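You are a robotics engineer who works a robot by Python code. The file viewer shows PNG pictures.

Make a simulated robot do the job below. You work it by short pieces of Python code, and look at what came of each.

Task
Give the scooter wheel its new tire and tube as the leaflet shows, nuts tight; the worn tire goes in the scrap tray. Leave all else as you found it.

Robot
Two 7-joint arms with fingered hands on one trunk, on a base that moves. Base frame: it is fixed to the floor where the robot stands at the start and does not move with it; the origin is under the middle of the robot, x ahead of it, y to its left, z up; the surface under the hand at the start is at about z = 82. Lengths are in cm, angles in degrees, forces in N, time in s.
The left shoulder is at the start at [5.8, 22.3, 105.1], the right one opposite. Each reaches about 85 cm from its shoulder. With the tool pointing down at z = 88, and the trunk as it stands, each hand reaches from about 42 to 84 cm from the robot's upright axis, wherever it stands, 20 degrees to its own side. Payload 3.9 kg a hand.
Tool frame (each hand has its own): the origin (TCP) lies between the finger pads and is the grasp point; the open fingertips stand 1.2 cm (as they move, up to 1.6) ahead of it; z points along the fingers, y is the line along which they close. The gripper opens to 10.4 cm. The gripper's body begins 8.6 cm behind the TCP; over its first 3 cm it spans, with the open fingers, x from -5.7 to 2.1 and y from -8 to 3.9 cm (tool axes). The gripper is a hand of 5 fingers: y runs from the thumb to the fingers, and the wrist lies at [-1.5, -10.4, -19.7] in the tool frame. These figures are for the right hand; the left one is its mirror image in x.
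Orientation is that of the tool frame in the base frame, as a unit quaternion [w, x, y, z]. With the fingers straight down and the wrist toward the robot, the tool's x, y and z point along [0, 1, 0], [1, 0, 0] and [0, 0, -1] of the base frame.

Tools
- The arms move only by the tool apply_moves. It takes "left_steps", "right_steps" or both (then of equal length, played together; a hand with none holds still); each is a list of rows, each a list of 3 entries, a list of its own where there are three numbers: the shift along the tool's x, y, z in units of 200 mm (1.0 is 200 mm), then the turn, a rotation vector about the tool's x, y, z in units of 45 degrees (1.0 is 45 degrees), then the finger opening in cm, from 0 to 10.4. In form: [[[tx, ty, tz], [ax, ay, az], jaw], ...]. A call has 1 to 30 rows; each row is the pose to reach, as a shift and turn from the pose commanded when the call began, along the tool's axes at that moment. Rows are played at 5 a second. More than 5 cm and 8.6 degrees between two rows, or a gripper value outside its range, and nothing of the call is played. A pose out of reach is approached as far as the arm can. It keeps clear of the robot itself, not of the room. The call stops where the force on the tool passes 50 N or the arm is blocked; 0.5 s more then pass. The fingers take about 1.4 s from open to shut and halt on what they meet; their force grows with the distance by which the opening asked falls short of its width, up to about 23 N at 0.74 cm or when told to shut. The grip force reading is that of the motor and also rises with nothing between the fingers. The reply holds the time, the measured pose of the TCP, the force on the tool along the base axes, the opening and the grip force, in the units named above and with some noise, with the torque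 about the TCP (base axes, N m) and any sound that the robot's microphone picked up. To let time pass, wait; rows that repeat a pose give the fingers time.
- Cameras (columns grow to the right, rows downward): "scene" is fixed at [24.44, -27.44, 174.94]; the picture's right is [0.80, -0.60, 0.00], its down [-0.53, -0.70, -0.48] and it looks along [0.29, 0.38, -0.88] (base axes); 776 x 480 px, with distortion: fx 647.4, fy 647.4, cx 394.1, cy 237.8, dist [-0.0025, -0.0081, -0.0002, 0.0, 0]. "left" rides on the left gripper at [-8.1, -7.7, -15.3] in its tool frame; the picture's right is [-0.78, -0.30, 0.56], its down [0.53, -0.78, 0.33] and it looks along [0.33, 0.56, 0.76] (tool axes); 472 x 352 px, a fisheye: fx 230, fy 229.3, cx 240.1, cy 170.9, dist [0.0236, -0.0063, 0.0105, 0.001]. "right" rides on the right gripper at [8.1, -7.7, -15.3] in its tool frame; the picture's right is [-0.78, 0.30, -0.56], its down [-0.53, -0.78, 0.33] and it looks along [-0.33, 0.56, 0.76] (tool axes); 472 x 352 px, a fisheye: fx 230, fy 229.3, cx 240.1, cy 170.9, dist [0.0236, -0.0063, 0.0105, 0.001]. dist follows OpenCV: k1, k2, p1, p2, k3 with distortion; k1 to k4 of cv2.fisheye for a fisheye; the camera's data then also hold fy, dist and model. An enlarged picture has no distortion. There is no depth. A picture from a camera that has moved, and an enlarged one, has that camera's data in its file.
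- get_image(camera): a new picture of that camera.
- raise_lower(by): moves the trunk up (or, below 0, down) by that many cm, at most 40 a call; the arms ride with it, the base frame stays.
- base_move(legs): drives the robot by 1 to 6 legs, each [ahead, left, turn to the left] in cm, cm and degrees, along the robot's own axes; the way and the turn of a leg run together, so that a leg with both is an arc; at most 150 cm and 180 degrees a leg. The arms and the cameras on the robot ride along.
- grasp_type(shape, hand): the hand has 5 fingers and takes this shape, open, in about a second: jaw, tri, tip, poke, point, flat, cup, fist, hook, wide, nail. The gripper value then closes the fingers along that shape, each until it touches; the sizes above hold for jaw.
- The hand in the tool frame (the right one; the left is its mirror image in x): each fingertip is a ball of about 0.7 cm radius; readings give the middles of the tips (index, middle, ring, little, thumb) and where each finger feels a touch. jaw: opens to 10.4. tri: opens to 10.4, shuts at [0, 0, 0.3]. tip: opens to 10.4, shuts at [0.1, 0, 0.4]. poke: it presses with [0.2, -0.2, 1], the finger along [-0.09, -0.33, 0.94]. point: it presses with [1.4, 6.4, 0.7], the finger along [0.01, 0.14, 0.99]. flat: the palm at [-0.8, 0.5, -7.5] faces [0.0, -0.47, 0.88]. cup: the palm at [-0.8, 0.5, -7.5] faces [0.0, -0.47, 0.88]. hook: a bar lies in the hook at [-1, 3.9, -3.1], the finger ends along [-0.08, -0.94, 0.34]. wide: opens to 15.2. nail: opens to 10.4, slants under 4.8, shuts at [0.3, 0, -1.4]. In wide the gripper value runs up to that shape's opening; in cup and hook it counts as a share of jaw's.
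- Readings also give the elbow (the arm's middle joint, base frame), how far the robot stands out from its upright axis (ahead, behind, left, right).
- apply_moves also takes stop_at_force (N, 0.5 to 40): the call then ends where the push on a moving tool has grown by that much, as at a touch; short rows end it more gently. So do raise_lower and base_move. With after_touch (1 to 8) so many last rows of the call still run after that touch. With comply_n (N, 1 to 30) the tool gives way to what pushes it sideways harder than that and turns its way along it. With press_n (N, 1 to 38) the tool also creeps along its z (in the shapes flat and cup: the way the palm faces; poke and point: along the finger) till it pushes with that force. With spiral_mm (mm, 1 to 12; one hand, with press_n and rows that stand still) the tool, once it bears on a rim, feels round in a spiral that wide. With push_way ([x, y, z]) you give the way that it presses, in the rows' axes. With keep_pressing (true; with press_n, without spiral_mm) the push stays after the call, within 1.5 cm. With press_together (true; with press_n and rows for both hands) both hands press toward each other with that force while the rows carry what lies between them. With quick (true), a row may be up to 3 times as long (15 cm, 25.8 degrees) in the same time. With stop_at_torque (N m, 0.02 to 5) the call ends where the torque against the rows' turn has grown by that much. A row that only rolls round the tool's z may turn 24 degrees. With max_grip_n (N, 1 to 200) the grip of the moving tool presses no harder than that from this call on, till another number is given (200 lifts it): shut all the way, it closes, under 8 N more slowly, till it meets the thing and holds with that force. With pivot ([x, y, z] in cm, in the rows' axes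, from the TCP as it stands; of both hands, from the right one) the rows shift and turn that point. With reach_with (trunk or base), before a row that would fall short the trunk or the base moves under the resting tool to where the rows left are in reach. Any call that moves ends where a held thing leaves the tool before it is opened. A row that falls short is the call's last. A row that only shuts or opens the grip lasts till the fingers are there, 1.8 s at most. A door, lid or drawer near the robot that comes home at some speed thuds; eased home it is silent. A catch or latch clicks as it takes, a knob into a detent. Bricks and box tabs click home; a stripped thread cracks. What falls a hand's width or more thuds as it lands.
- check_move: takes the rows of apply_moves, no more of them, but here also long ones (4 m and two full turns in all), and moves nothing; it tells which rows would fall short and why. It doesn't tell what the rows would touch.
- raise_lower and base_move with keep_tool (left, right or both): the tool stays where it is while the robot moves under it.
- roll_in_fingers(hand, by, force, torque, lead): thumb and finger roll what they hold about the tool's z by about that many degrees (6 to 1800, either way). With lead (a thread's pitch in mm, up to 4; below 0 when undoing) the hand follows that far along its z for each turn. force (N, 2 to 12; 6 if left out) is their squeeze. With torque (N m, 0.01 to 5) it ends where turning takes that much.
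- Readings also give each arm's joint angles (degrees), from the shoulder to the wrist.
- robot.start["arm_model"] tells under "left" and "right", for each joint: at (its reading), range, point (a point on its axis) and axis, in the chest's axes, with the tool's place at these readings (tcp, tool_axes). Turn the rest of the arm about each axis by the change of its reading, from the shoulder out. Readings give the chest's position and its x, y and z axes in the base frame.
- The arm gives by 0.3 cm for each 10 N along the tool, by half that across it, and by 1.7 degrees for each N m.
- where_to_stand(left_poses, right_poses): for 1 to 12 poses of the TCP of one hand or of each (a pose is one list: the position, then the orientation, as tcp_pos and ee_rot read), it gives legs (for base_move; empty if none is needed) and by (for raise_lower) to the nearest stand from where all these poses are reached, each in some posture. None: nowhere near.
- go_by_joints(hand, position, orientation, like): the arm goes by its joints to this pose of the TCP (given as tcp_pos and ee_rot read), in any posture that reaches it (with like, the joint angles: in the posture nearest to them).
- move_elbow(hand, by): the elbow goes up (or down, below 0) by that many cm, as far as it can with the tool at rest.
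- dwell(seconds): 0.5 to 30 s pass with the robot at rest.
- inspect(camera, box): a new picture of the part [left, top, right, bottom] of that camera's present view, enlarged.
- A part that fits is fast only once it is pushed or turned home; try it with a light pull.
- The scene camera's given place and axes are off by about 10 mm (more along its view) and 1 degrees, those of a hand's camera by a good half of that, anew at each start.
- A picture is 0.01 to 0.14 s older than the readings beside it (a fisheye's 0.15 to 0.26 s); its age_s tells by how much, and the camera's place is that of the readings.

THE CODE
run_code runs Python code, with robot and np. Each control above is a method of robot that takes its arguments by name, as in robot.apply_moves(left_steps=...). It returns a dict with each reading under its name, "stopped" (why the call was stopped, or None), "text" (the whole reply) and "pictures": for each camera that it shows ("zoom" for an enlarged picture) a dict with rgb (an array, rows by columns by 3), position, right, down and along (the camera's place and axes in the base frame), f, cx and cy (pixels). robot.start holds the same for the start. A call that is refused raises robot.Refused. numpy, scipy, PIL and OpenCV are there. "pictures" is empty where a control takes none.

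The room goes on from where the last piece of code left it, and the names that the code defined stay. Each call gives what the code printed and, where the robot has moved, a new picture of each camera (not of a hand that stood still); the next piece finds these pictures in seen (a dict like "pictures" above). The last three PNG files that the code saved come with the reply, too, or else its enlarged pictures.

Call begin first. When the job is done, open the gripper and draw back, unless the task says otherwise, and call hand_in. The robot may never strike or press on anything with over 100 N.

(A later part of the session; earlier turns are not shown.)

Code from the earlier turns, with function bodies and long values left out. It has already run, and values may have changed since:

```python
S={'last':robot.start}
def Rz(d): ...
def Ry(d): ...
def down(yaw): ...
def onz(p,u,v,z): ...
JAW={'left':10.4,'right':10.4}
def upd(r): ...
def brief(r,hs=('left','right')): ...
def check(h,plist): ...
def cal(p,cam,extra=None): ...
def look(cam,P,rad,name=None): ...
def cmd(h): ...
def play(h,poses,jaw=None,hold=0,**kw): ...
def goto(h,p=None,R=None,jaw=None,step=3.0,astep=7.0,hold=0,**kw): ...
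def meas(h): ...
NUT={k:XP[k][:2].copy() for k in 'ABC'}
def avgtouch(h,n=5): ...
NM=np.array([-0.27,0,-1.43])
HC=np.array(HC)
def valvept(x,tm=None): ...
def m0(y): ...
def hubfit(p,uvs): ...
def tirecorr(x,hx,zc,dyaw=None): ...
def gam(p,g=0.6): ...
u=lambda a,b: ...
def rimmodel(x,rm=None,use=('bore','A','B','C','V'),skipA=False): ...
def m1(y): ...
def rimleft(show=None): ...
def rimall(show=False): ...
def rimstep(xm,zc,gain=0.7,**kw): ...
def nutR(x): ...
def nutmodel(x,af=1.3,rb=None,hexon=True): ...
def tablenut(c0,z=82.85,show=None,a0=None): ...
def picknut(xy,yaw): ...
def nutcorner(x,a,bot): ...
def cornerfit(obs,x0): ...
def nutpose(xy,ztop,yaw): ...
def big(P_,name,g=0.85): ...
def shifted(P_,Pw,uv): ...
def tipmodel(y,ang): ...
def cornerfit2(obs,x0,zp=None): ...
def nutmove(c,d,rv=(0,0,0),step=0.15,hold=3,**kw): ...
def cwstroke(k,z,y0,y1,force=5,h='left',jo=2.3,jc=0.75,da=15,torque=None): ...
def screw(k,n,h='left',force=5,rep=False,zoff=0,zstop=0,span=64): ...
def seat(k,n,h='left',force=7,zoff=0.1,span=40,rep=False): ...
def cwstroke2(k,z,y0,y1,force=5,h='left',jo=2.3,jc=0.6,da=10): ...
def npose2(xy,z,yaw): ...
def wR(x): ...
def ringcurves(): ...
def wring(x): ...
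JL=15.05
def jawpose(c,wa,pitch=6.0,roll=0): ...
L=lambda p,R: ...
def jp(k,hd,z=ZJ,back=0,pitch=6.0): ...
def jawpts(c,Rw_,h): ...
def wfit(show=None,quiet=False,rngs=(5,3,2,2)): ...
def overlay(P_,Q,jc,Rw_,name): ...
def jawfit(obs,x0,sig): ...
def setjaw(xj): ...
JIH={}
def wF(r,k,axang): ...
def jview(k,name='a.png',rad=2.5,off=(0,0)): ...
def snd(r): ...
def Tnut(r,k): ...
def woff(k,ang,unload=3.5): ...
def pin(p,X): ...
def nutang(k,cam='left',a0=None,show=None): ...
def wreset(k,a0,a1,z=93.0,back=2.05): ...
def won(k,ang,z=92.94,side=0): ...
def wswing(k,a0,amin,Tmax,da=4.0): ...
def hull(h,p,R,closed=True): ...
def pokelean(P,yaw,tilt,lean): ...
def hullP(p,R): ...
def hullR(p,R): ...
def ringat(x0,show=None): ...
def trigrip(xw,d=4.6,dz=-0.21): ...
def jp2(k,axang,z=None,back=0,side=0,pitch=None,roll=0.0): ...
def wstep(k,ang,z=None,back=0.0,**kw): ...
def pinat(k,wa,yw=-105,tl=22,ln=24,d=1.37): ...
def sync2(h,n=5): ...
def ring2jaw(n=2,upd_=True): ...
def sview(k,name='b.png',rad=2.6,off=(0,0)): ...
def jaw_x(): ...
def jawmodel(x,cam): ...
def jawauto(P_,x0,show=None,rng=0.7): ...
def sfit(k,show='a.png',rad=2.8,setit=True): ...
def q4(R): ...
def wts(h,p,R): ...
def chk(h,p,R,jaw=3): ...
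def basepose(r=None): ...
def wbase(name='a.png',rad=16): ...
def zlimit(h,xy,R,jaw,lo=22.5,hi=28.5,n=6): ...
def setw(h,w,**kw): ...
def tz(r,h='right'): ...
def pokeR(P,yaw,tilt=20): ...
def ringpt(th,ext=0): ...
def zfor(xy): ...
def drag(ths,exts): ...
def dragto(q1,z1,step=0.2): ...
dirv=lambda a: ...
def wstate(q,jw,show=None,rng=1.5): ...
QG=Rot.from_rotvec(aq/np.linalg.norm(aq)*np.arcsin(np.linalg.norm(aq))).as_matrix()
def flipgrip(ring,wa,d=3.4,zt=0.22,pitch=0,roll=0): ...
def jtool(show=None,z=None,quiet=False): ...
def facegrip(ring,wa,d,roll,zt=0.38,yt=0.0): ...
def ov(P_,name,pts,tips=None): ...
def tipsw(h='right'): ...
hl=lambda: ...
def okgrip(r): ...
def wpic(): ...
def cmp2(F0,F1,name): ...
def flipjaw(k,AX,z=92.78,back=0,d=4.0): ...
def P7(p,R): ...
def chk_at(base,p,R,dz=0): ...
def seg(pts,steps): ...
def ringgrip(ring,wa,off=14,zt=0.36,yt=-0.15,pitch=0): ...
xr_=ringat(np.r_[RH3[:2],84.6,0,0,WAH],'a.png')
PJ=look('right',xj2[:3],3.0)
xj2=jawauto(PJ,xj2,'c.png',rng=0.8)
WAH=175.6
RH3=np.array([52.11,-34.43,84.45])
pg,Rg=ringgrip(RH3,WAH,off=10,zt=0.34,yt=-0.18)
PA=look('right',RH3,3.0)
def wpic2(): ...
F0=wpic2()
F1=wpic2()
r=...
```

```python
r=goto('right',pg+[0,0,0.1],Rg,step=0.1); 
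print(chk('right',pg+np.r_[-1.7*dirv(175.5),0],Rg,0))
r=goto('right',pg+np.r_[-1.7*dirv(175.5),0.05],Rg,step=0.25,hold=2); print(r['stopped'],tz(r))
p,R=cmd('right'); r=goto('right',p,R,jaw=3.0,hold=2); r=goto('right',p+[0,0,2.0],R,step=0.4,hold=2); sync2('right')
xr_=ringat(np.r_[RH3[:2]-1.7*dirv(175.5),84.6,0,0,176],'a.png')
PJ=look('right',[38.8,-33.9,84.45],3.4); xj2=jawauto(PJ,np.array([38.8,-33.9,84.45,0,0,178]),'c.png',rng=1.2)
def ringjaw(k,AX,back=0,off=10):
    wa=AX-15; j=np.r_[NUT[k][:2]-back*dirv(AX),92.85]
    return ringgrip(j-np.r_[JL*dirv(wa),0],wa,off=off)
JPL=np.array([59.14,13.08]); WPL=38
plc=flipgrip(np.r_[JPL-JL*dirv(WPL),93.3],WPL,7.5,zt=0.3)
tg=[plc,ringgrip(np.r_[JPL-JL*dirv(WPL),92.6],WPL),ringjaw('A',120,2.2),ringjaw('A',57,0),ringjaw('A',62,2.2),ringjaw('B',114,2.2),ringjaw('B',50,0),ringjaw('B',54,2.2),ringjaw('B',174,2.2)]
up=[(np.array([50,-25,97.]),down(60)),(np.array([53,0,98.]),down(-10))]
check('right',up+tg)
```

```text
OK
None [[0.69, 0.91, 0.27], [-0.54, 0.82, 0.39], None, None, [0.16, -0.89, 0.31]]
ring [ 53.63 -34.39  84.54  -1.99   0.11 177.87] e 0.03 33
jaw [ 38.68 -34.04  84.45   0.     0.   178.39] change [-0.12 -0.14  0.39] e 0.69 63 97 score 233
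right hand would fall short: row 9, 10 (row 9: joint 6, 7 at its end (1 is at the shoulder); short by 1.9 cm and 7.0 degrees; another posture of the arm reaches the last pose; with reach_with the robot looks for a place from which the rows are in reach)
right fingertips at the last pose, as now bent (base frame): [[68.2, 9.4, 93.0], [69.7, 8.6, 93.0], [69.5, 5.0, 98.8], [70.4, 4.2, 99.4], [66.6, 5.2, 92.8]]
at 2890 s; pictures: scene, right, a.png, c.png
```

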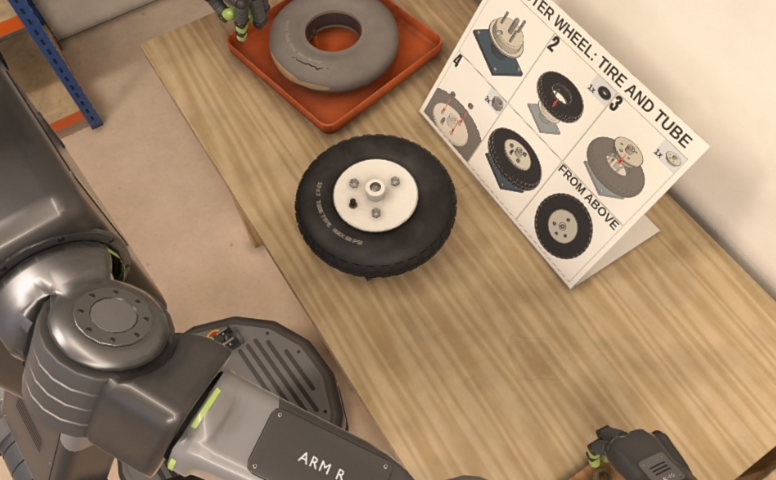

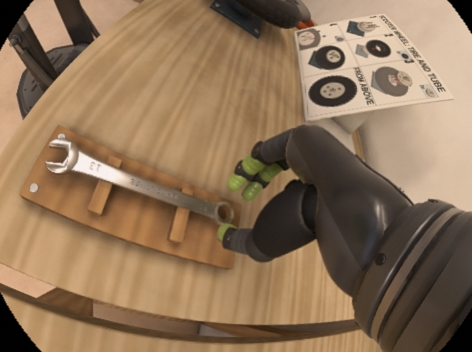

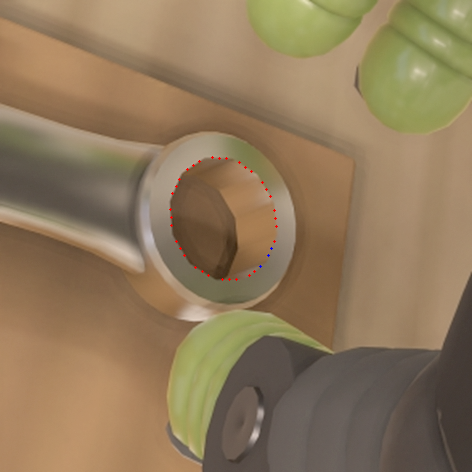

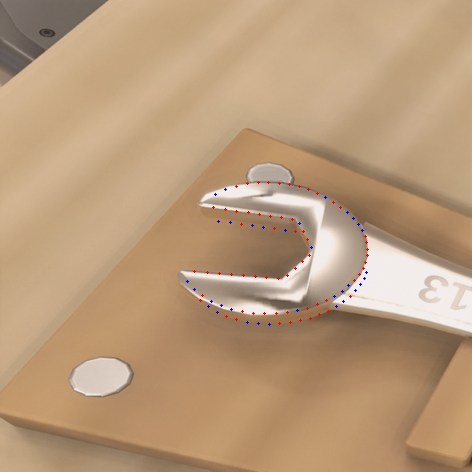

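```python
WAH=178.8; RH3=np.array([53.68,-34.35,84.45]); pg,Rg=flipgrip(RH3,WAH,7.55,zt=0.31)
r=goto('right',pg+[0,0,2.0],Rg,jaw=2.4,step=1.5,hold=2); sync2('right')
r=goto('right',pg+[0,0,0.9],Rg,step=0.5,hold=1)
r=goto('right',pg,Rg,step=0.2,hold=3,stop_at_force=1.5); print(r['stopped'],tz(r),np.mean([meas('right')[0] for i in range(5)],0),pg)
r=goto('right',pg,Rg,jaw=0,hold=3,max_grip_n=6); print(r['right_gripper_width'],r['right_gripper_force'],tz(r),r['right_fingertips'],r['right_mean force'])
T_=avgtouch('right',3); F0=wpic()
PA=look('right',pg,3); big(PA,'c.png',0.6)
r=goto('right',pg+[0,0,1.0],Rg,step=0.3,hold=2); print(r['stopped'],r['right_gripper_force'],tz(r),r['right_mean force'])
if not r['stopped']:
    F1=wpic(); T_=avgtouch('right',8); F2=wpic(); cmp2(F0,F2,'a.png'); cmp2(F1,F2,'b.png')
```

```text
None None [ 46.206 -34.068  84.916] [ 46.137 -34.107  84.765]
0.88 5.4 [[0.92, 0.59, 0.41], [-0.71, 0.5, 0.34], None, None, [0.05, -0.81, 0.29]] [[0.87, 1.12, 0.42], [-0.92, 0.98, 0.35], [-2.51, -0.65, -6.16], [-3.57, -0.74, -6.88], [-0.03, -1.39, 0.23]] [0.0, 0.31, 0.23]
  touch [[0.9, 0.59, 0.38], [-0.83, 0.46, 0.41], None, None, [-0.03, -0.79, 0.3]] F [ 0.333  0.733 -0.033] w 0.88
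None 5.7 [[0.91, 0.6, 0.43], [-0.86, 0.55, 0.37], None, None, [0.01, -0.84, 0.27]] [-0.03, -0.07, -0.62]
  touch [[0.87, 0.59, 0.41], [-0.79, 0.51, 0.4], None, None, [0.01, -0.81, 0.3]] F [-0.163  0.162 -0.95 ] w 0.88
at 2903 s; pictures: scene, right, c.png, a.png, b.png
```

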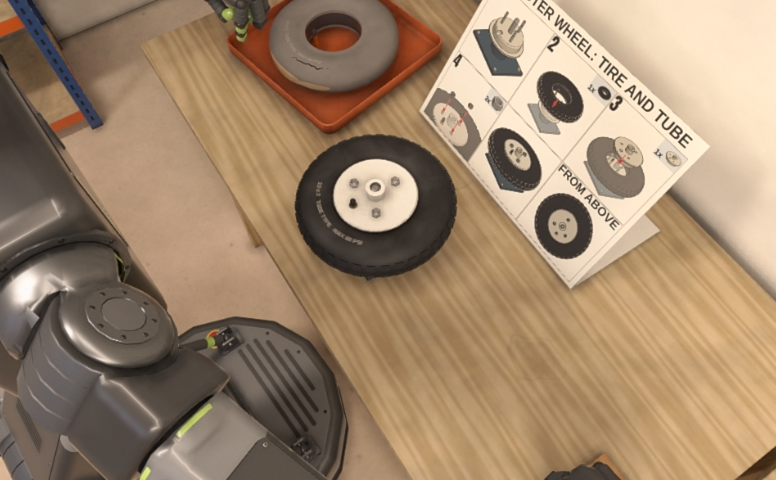

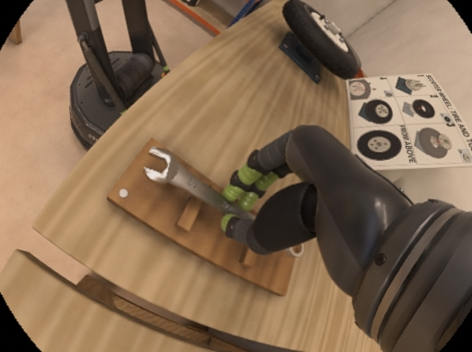

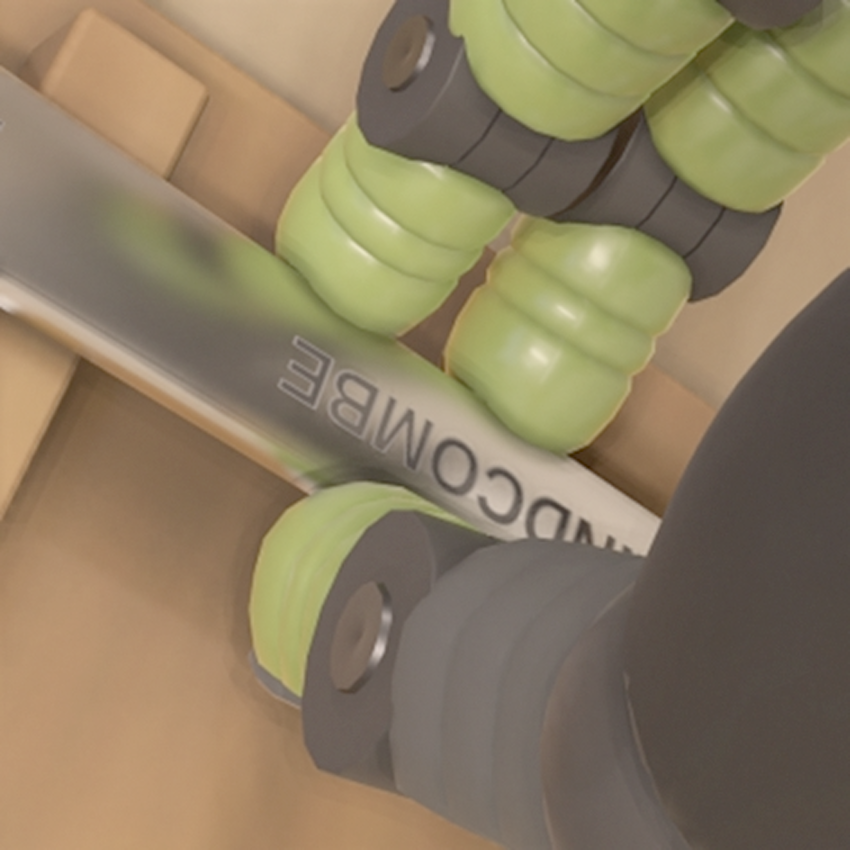

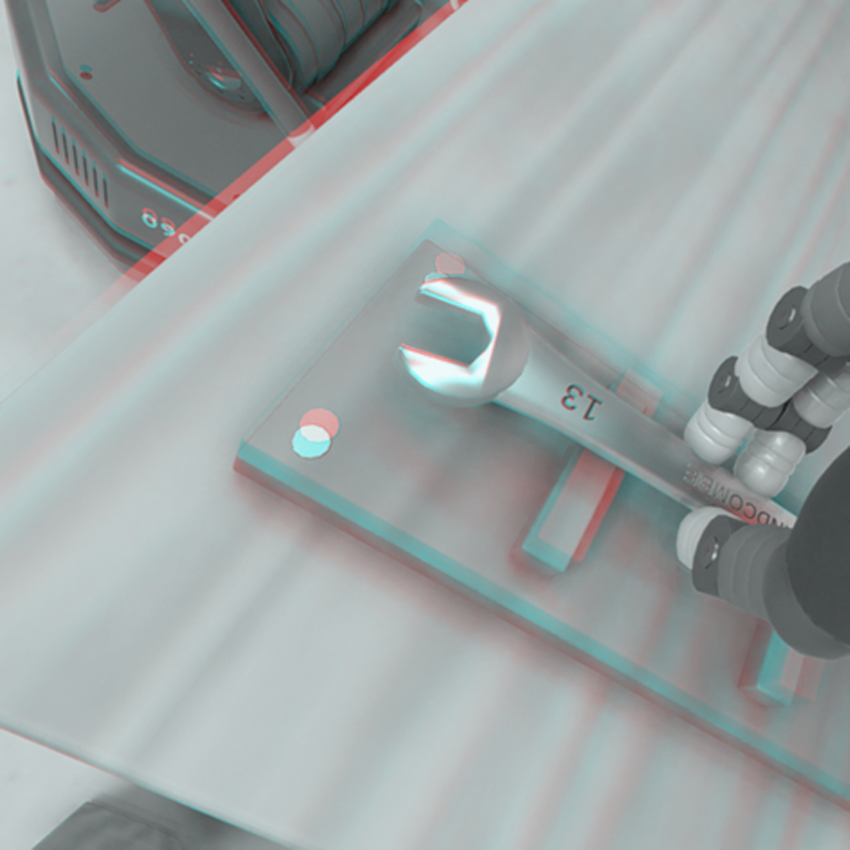

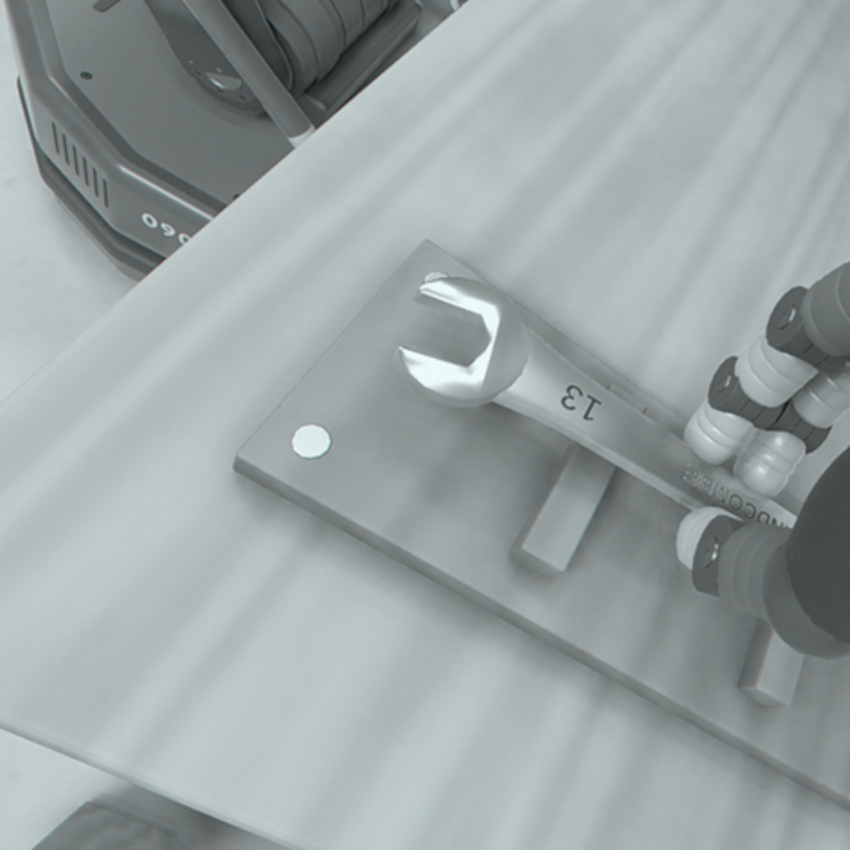

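```python
sync2('right'); pm,Rm=cmd('right')
PJ=look('right',[38.7,-34.04,85.45],2.6); xj2=jawauto(PJ,np.array([38.7,-34.04,85.47,0,0,178.8]),rng=0.8)
xj2[5]=np.degrees(np.arctan2(*(xj2[:2]-(pm+Rm@[0,-0.13,0.4])[:2])[::-1])); setjaw(xj2); print(xj2,JIH)
def jpose(j,wa,pitch=0):
    R=Rz(wa)@Ry(pitch)@JIH['R'].T; return np.array(j)-R@JIH['p'],R
land=jpose(np.r_[JPL,93.9],WPL,0)
wp_=[(pm,Rm),(np.array([48,-32,90]),Rm),(np.array([52,-22,95.5]),down(50)),(np.array([54,-6,97.5]),down(-10)),(land[0]+[0,0,3.0],land[1]),land]
c_=check('right',wp_[1:])
rows_=seg(wp_,[1.5,2.5,2.5,2.0,0.6]); print(len(rows_))
if 'every row' in c_['text']:
    r=play('right',rows_,hold=2); print(r['stopped'],tz(r),r['right_wrist_force']); sync2('right')
    PJ=look('right',np.r_[JPL-[1,-0.7],93.3],3.6); x=jawauto(PJ,jaw_x(),'a.png')
    PL_=look('left',np.r_[JPL-[3,2],93],7); big(PL_,'b.png',0.7)
```

```text
jaw [ 38.77 -34.25  85.47   0.     0.   179.11] change [ 0.07 -0.21  0.31] e 0.89 62 96 score 224
[  38.769  -34.249   85.47     0.       0.    -179.377] {'p': array([ 7.416, -0.37 ,  0.347]), 'R': array([[ 0.999, -0.033,  0.011],
       [-0.033, -0.998,  0.044],
       [ 0.009, -0.044, -0.999]])}
every row is in reach
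right fingertips at the last pose, as now bent (base frame): [[54.5, 8.1, 93.9], [53.0, 7.1, 93.9], [50.6, 7.6, 100.7], [49.6, 6.9, 101.2], [52.3, 9.6, 93.9]]
38
stopped in row 30 (right hand): the held thing left the tool; the commanded pose is now the measured one None [0.1, 0.0, -1.1]
numpy/_core/fromnumeric.py:3860: RuntimeWarning: Mean of empty slice.
  return _methods._mean(a, axis=axis, dtype=dtype,
numpy/_core/_methods.py:144: RuntimeWarning: invalid value encountered in scalar divide
  ret = ret.dtype.type(ret / rcount)
jaw [56.79  7.14 97.14  1.08  0.33 60.35] change [-0.4  -0.67  0.  ] e nan 0 96 score 76
at 2909 s; pictures: scene, right, a.png, b.png
```

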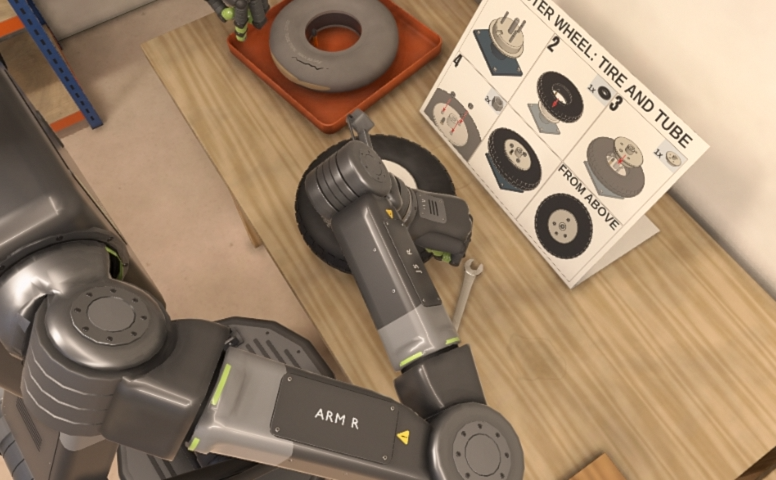

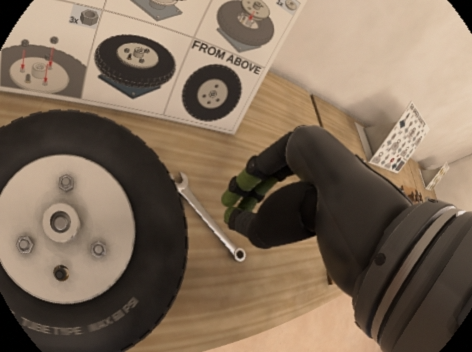

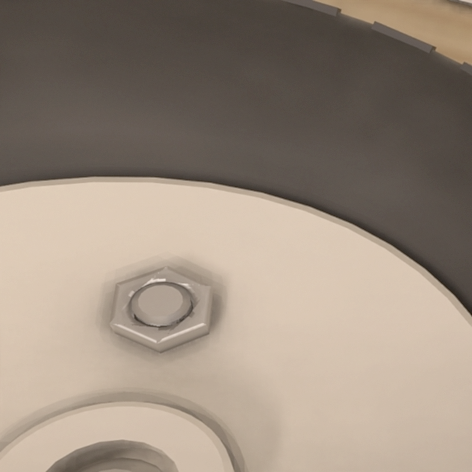

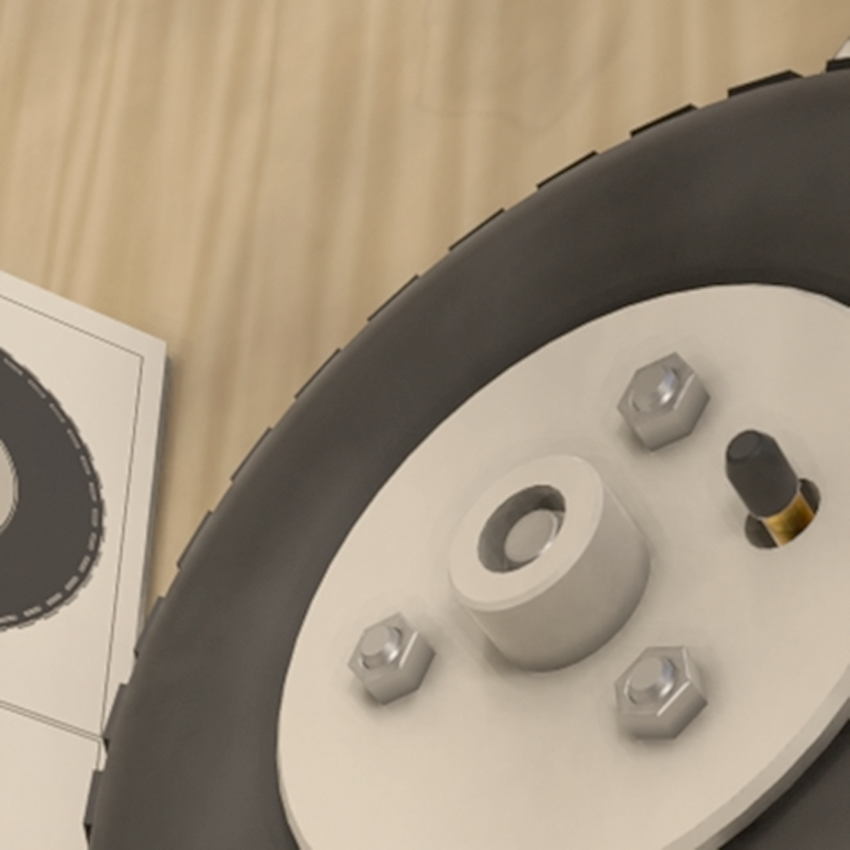

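```python
print(snd(r))
p,R=cmd('right')
TW=look('right',[52,-3,82.3],10); big(TW,'a.png',0.7); TS=look('scene',[52,-3,82.3],9); big(TS,'b.png')
```

```text
[]
at 2909 s; pictures: a.png, b.png
```

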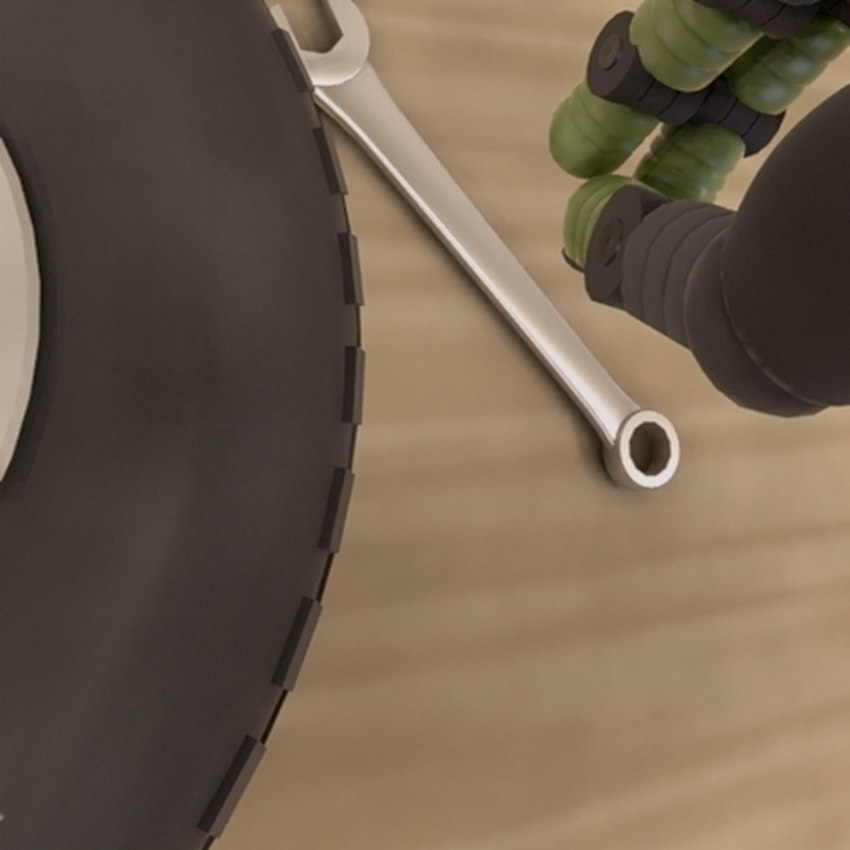

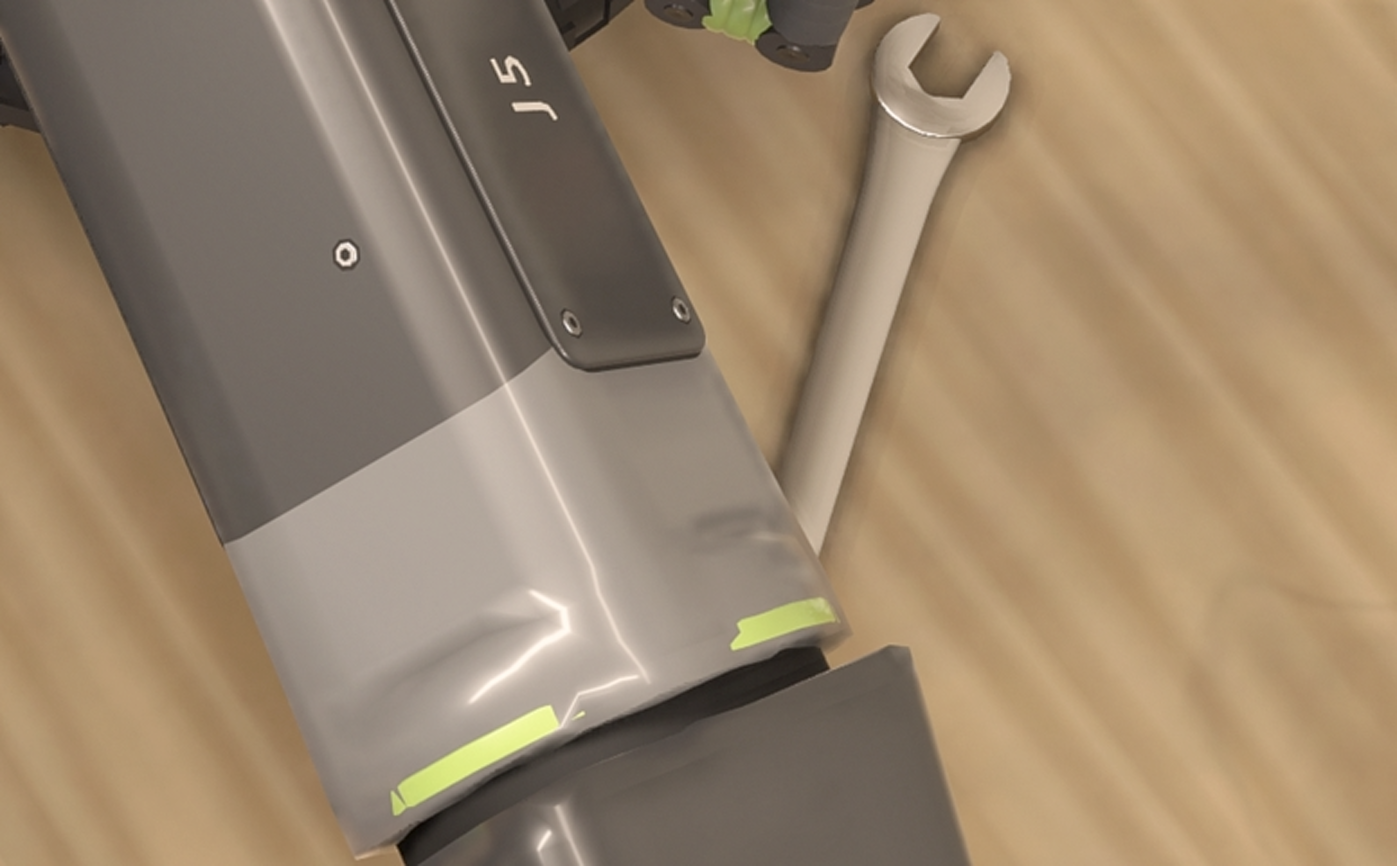

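```python
rgp=onz(TW,*u(648,450),82.9); jwp=onz(TS,*u(952,66),82.56); print(rgp,jwp,np.linalg.norm((rgp-jwp)[:2]),NM)
WAT=np.degrees(np.arctan2(*(jwp-rgp)[:2][::-1])); COMT=rgp[:2]+7.55*dirv(WAT); print(WAT,COMT,np.linalg.norm(COMT-HC[:2]))
NMR=NM*[-1,1,1]
def nailR(xy,z,yaw):
    R=down(yaw); return np.array([xy[0],xy[1],z])-R@NMR,R
path=[(np.array([52,-10,98.]),down(30)),(np.array([52,-10,96.]),down(WAT+90)),nailR(COMT,86,WAT+90),nailR(COMT,82.7,WAT+90),nailR(COMT,97,WAT+90),nailR(JPL-7.5*dirv(38),93.3,128)]
c_=check('right',path)
print('gap to tire',min(np.linalg.norm(q_[:2]-HC[:2]) for q_ in hullR(*path[3]) if q_[2]<93)-12.7)
```

```text
[48.848 -8.209 82.9  ] [61.602  0.152 82.56 ] 15.250474573572266 [-0.27  0.   -1.43]
33.24527000703539 [55.162 -4.07 ] 19.73849777596237
every row is in reach
right fingertips at the last pose, as now bent (base frame): [[52.4, 8.2, 91.4], [53.8, 9.3, 91.4], [55.8, 9.5, 97.4], [56.7, 10.1, 98.0], [53.8, 7.9, 91.5]]
gap to tire 1.1449409889945166
at 2909 s; pictures: scene
```

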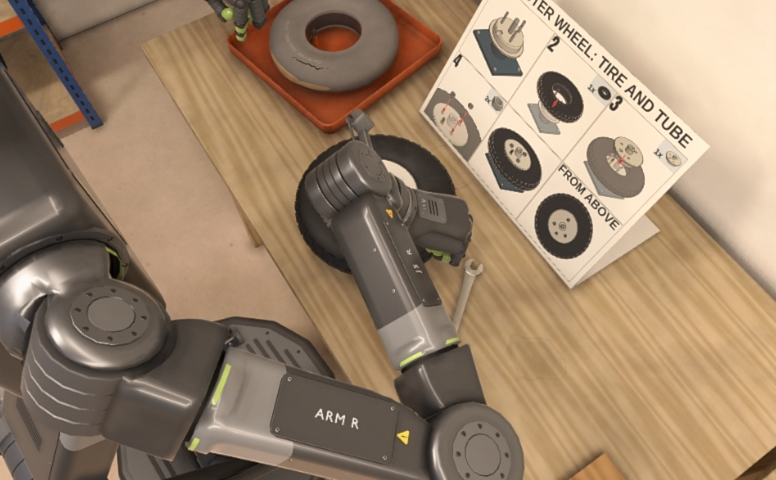

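```python
for p_,R_ in path[:2]: r=goto('right',p_,R_,jaw=2.0,step=2.5,astep=7)
r=upd(robot.grasp_type(shape='nail',hand='right')); JAW['right']=10.4; r=setw('right',2.3); sync2('right'); print(r['right_fingertips'])
r=goto('right',*nailR(COMT,84.6,WAT+90),step=1.2,hold=3,stop_at_force=3); brief(r,('right',)); sync2('right')
xr_=ringat(np.r_[rgp[:2],82.6,0,1,WAT],'a.png')
PA=look('right',np.r_[COMT,82.8],4); big(PA,'b.png',0.7)
TS=look('scene',np.r_[COMT,83],9); big(TS,'c.png')
```

```text
[[0.19, 1.87, -1.36], [-0.91, -0.42, -4.67], [-2.48, -0.67, -5.52], [-3.57, -0.78, -6.21], [0.21, -1.88, -1.51]]
right pos [55.56 -3.91 83.22] z [-0.    -0.006 -1.   ] yaw 123.2 F [-0.9, 0.1, 0.0] T [-0.03, -0.03, 0.0] w 2.29 gf 0.0 J [54.3, 46.0, -71.2, 72.2, 105.6, -83.1, -105.4]
t 2925.1 stopped None []
ring [48.92 -8.16 82.71  0.13  0.51 33.5 ] e 0.02 36
at 2925 s; pictures: scene, right, a.png, b.png, c.png
```

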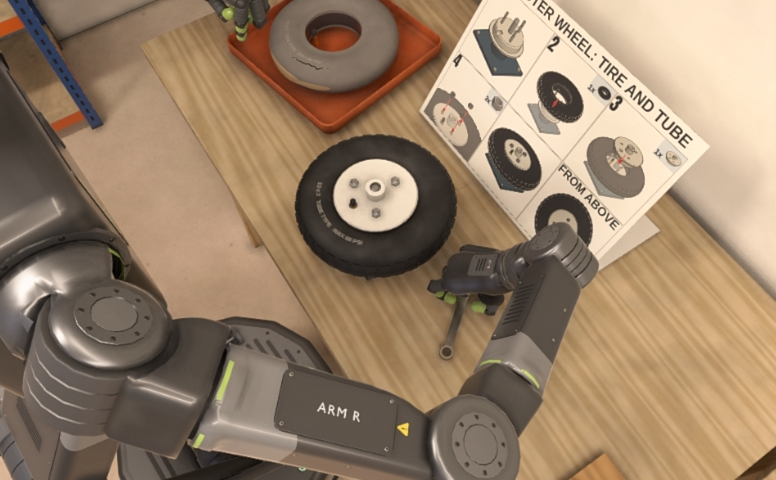

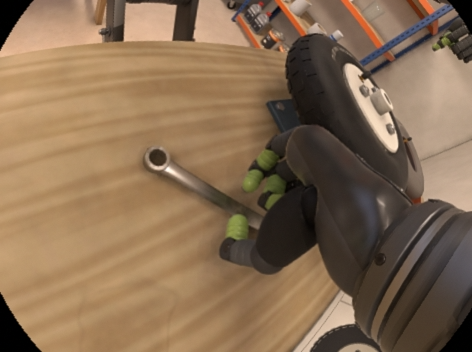

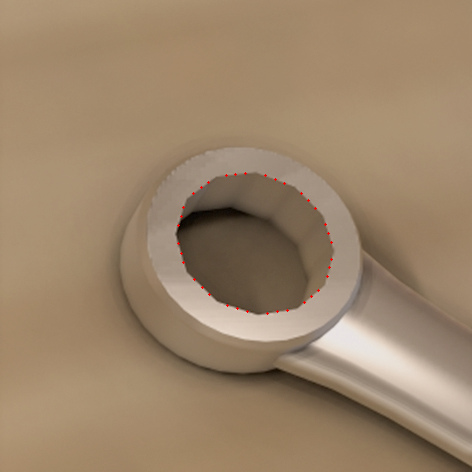

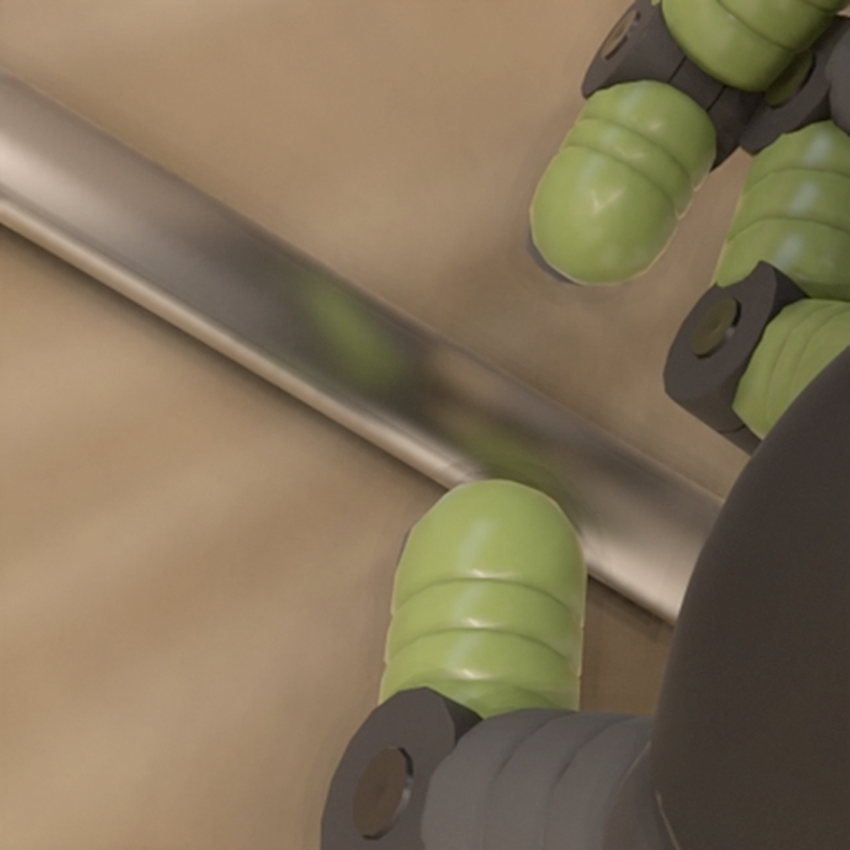

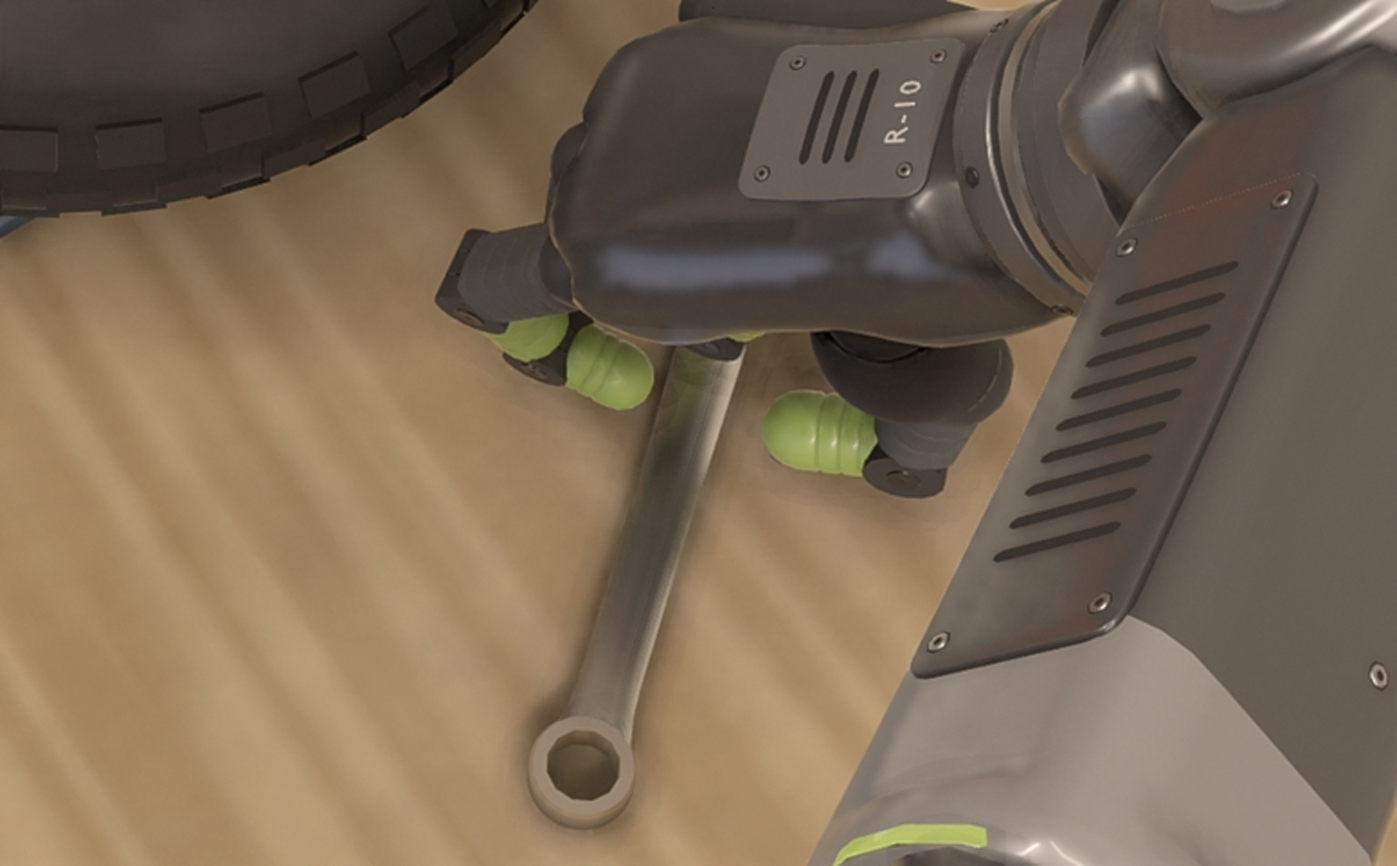

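```python
e1=onz(PA,*u(300,255),82.45); e2=onz(PA,*u(235,350),82.3); hc_=(e1+e2)/2; rg2=np.array([48.85,-8.05]); print(hc_,np.linalg.norm((e1-e2)[:2]),(hc_[:2]-rg2)@dirv(33.4+90))
WAT=33.4; COMT=rg2+7.6*dirv(WAT)+((hc_[:2]-rg2)@dirv(WAT+90))*dirv(WAT+90)
r=goto('right',*nailR(COMT,83.15,WAT+90),step=0.3,hold=2,stop_at_force=2); print(r['stopped'],tz(r))
r=upd(robot.apply_moves(right_steps=[[[0,0,0],[0,0,0],2.3]]*5,press_n=3)); print('pressed',r['right_tcp_pos'],r.get('right_mean force'),tz(r))
r=upd(robot.apply_moves(right_steps=[[[0,0,0],[0,0,0],0]]*4,press_n=3,max_grip_n=5)); JAW['right']=0
print('shut',r['right_tcp_pos'],r.get('right_mean force'),r['right_gripper_width'],tz(r),r['right_fingertips'])
sync2('right'); p,R=cmd('right')
r=goto('right',p+[0,0,1.6],down(WAT+90),step=0.8,hold=2); print('lifted',r['stopped'],r['right_gripper_width'],r['right_gripper_force'],tz(r),r['right_fingertips'],r['right_mean force'])
F0=wpic(); T_=avgtouch('right',4); F1=wpic(); cmp2(F0,F1,'a.png')
PA=look('right',np.r_[COMT,84.2],3); big(PA,'b.png',0.7)
TS=look('scene',np.r_[COMT,84],9); big(TS,'c.png')
```

```text
[53.481 -4.883 82.375] 1.1810383424562494 0.09444861086547068
None None
pressed [55.39, -3.67, 81.21] [0.01, 0.19, 0.91] [[0.59, 1.42, -0.67], None, None, None, None]
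shut [55.38, -3.7, 81.19] [0.36, 0.48, 2.66] 1.03 [[0.34, 0.9, -1.07], None, None, None, [0.38, -0.83, -1.18]] [[0.29, 1.15, -1.45], [-0.92, -0.39, -5.27], [-2.52, -0.69, -6.14], [-3.6, -0.79, -6.65], [0.29, -1.34, -1.58]]
lifted None 0.76 4.8 [[0.24, 0.44, -1.19], None, None, None, [0.14, -0.79, -0.81]] [[0.47, 1.03, -1.36], [-0.89, -0.26, -5.69], [-2.49, -0.49, -6.36], [-3.52, -0.58, -6.94], [0.31, -1.37, -1.55]] [-0.49, -0.38, -0.08]
  touch [[0.27, 0.54, -1.18], None, None, None, [0.27, -0.83, -0.83]] F [ 0.125 -0.075 -0.9  ] w 0.75
at 2933 s; pictures: scene, right, a.png, b.png, c.png
```

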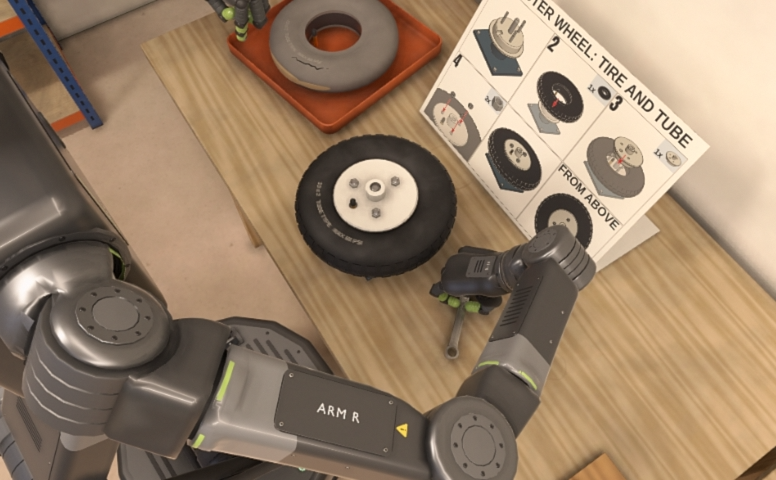

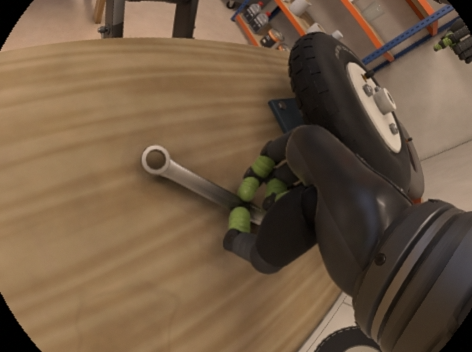

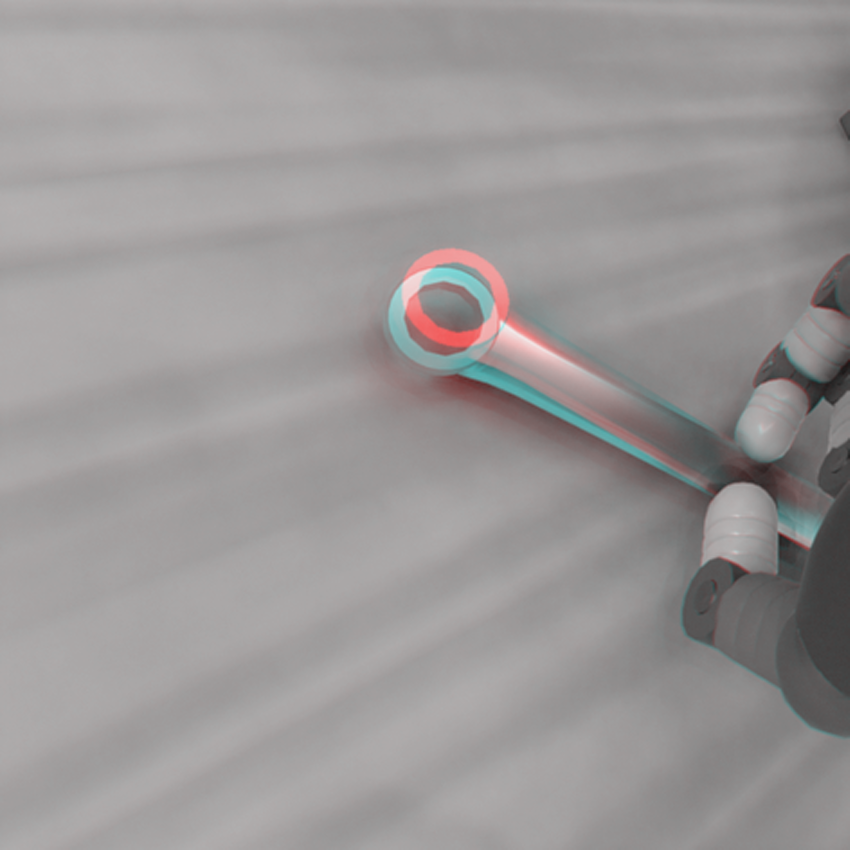

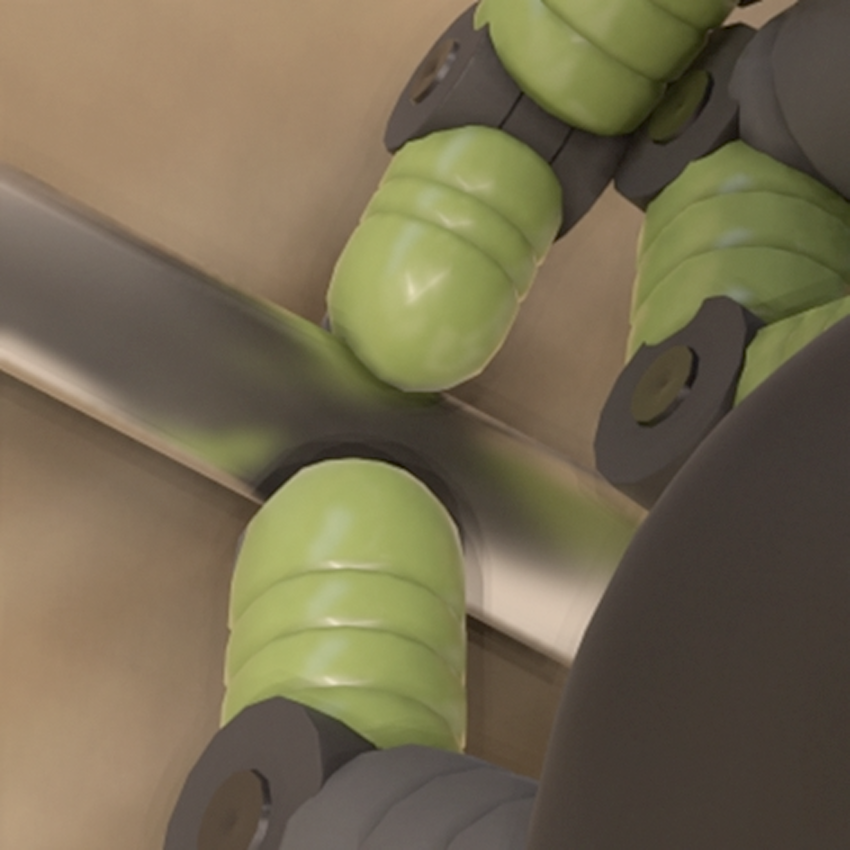

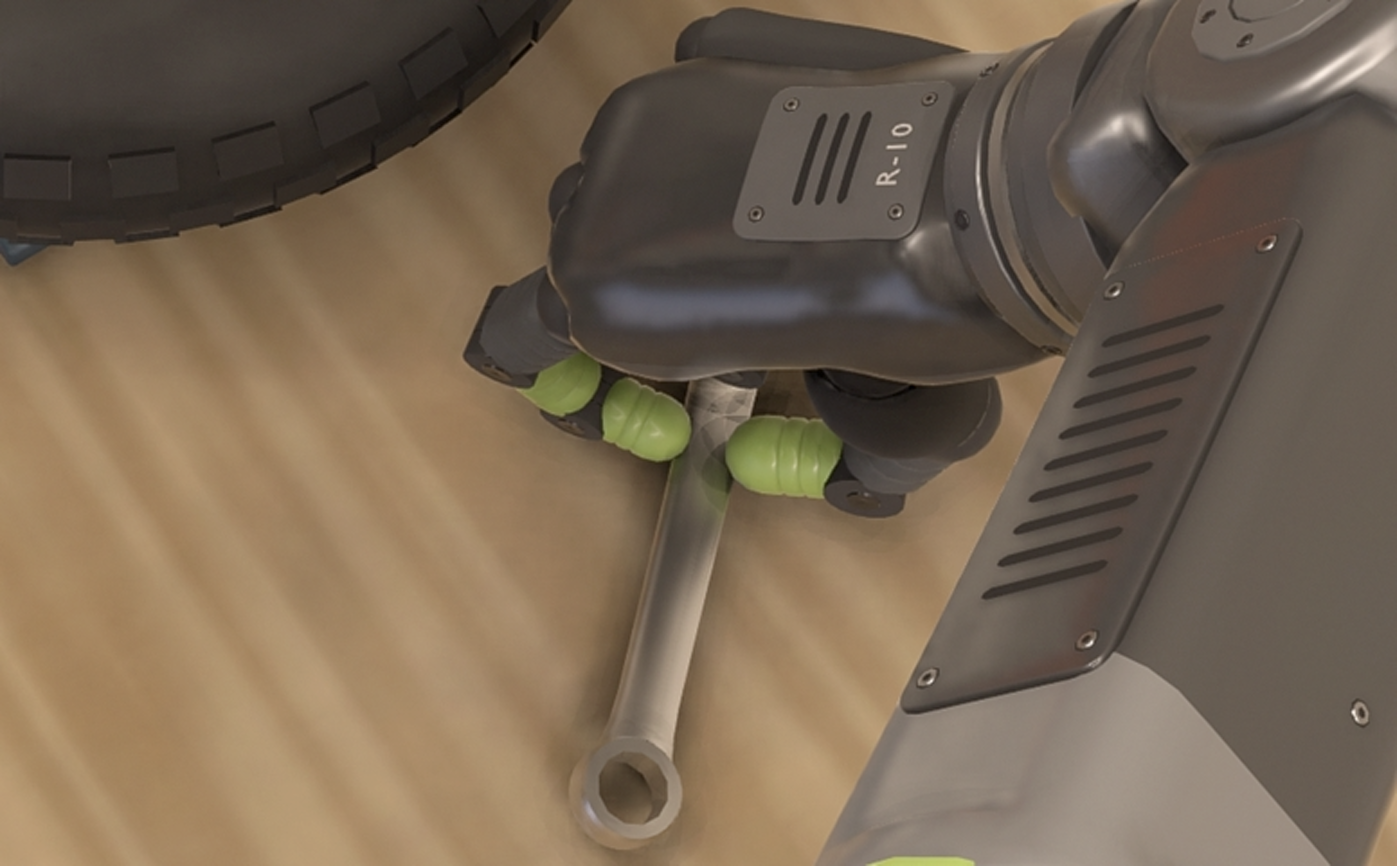

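```python
xr2=ringat(np.r_[rg2,83.3,-20,-3,WAT],'a.png'); print('grip at',cmd('right')[0]+cmd('right')[1]@[0.27,-0.15,-1.0])
r=goto('right',p+[0,0,0.2],down(WAT+90),step=0.3,hold=2,stop_at_force=2); print(r['stopped'],tz(r))
r=goto('right',p+[0,0,0.2],down(WAT+90),jaw=2.5,hold=2); r=goto('right',p+[0,0,1.6],down(WAT+90),step=0.4,hold=2); sync2('right')
xr_=ringat(np.r_[rg2,82.7,0,0.5,WAT],'b.png')
PA=look('right',np.r_[COMT,82.8],4); big(PA,'c.png',0.7)
```

```text
ring [ 48.79  -8.18  82.46 -17.4    0.99  34.27] e 0.57 18
grip at [55.246 -3.925 83.829]
stopped in row 6 (right hand): the force on the tool changed by as much as was asked; the commanded pose now lies on the row's line, as far along as the tool got [[0.16, 0.49, -1.06], None, None, None, [0.19, -0.79, -0.81]]
ring [49.05 -8.75 82.64  0.22  0.74 36.63] e 0.03 36
at 2938 s; pictures: scene, right, a.png, b.png, c.png
```

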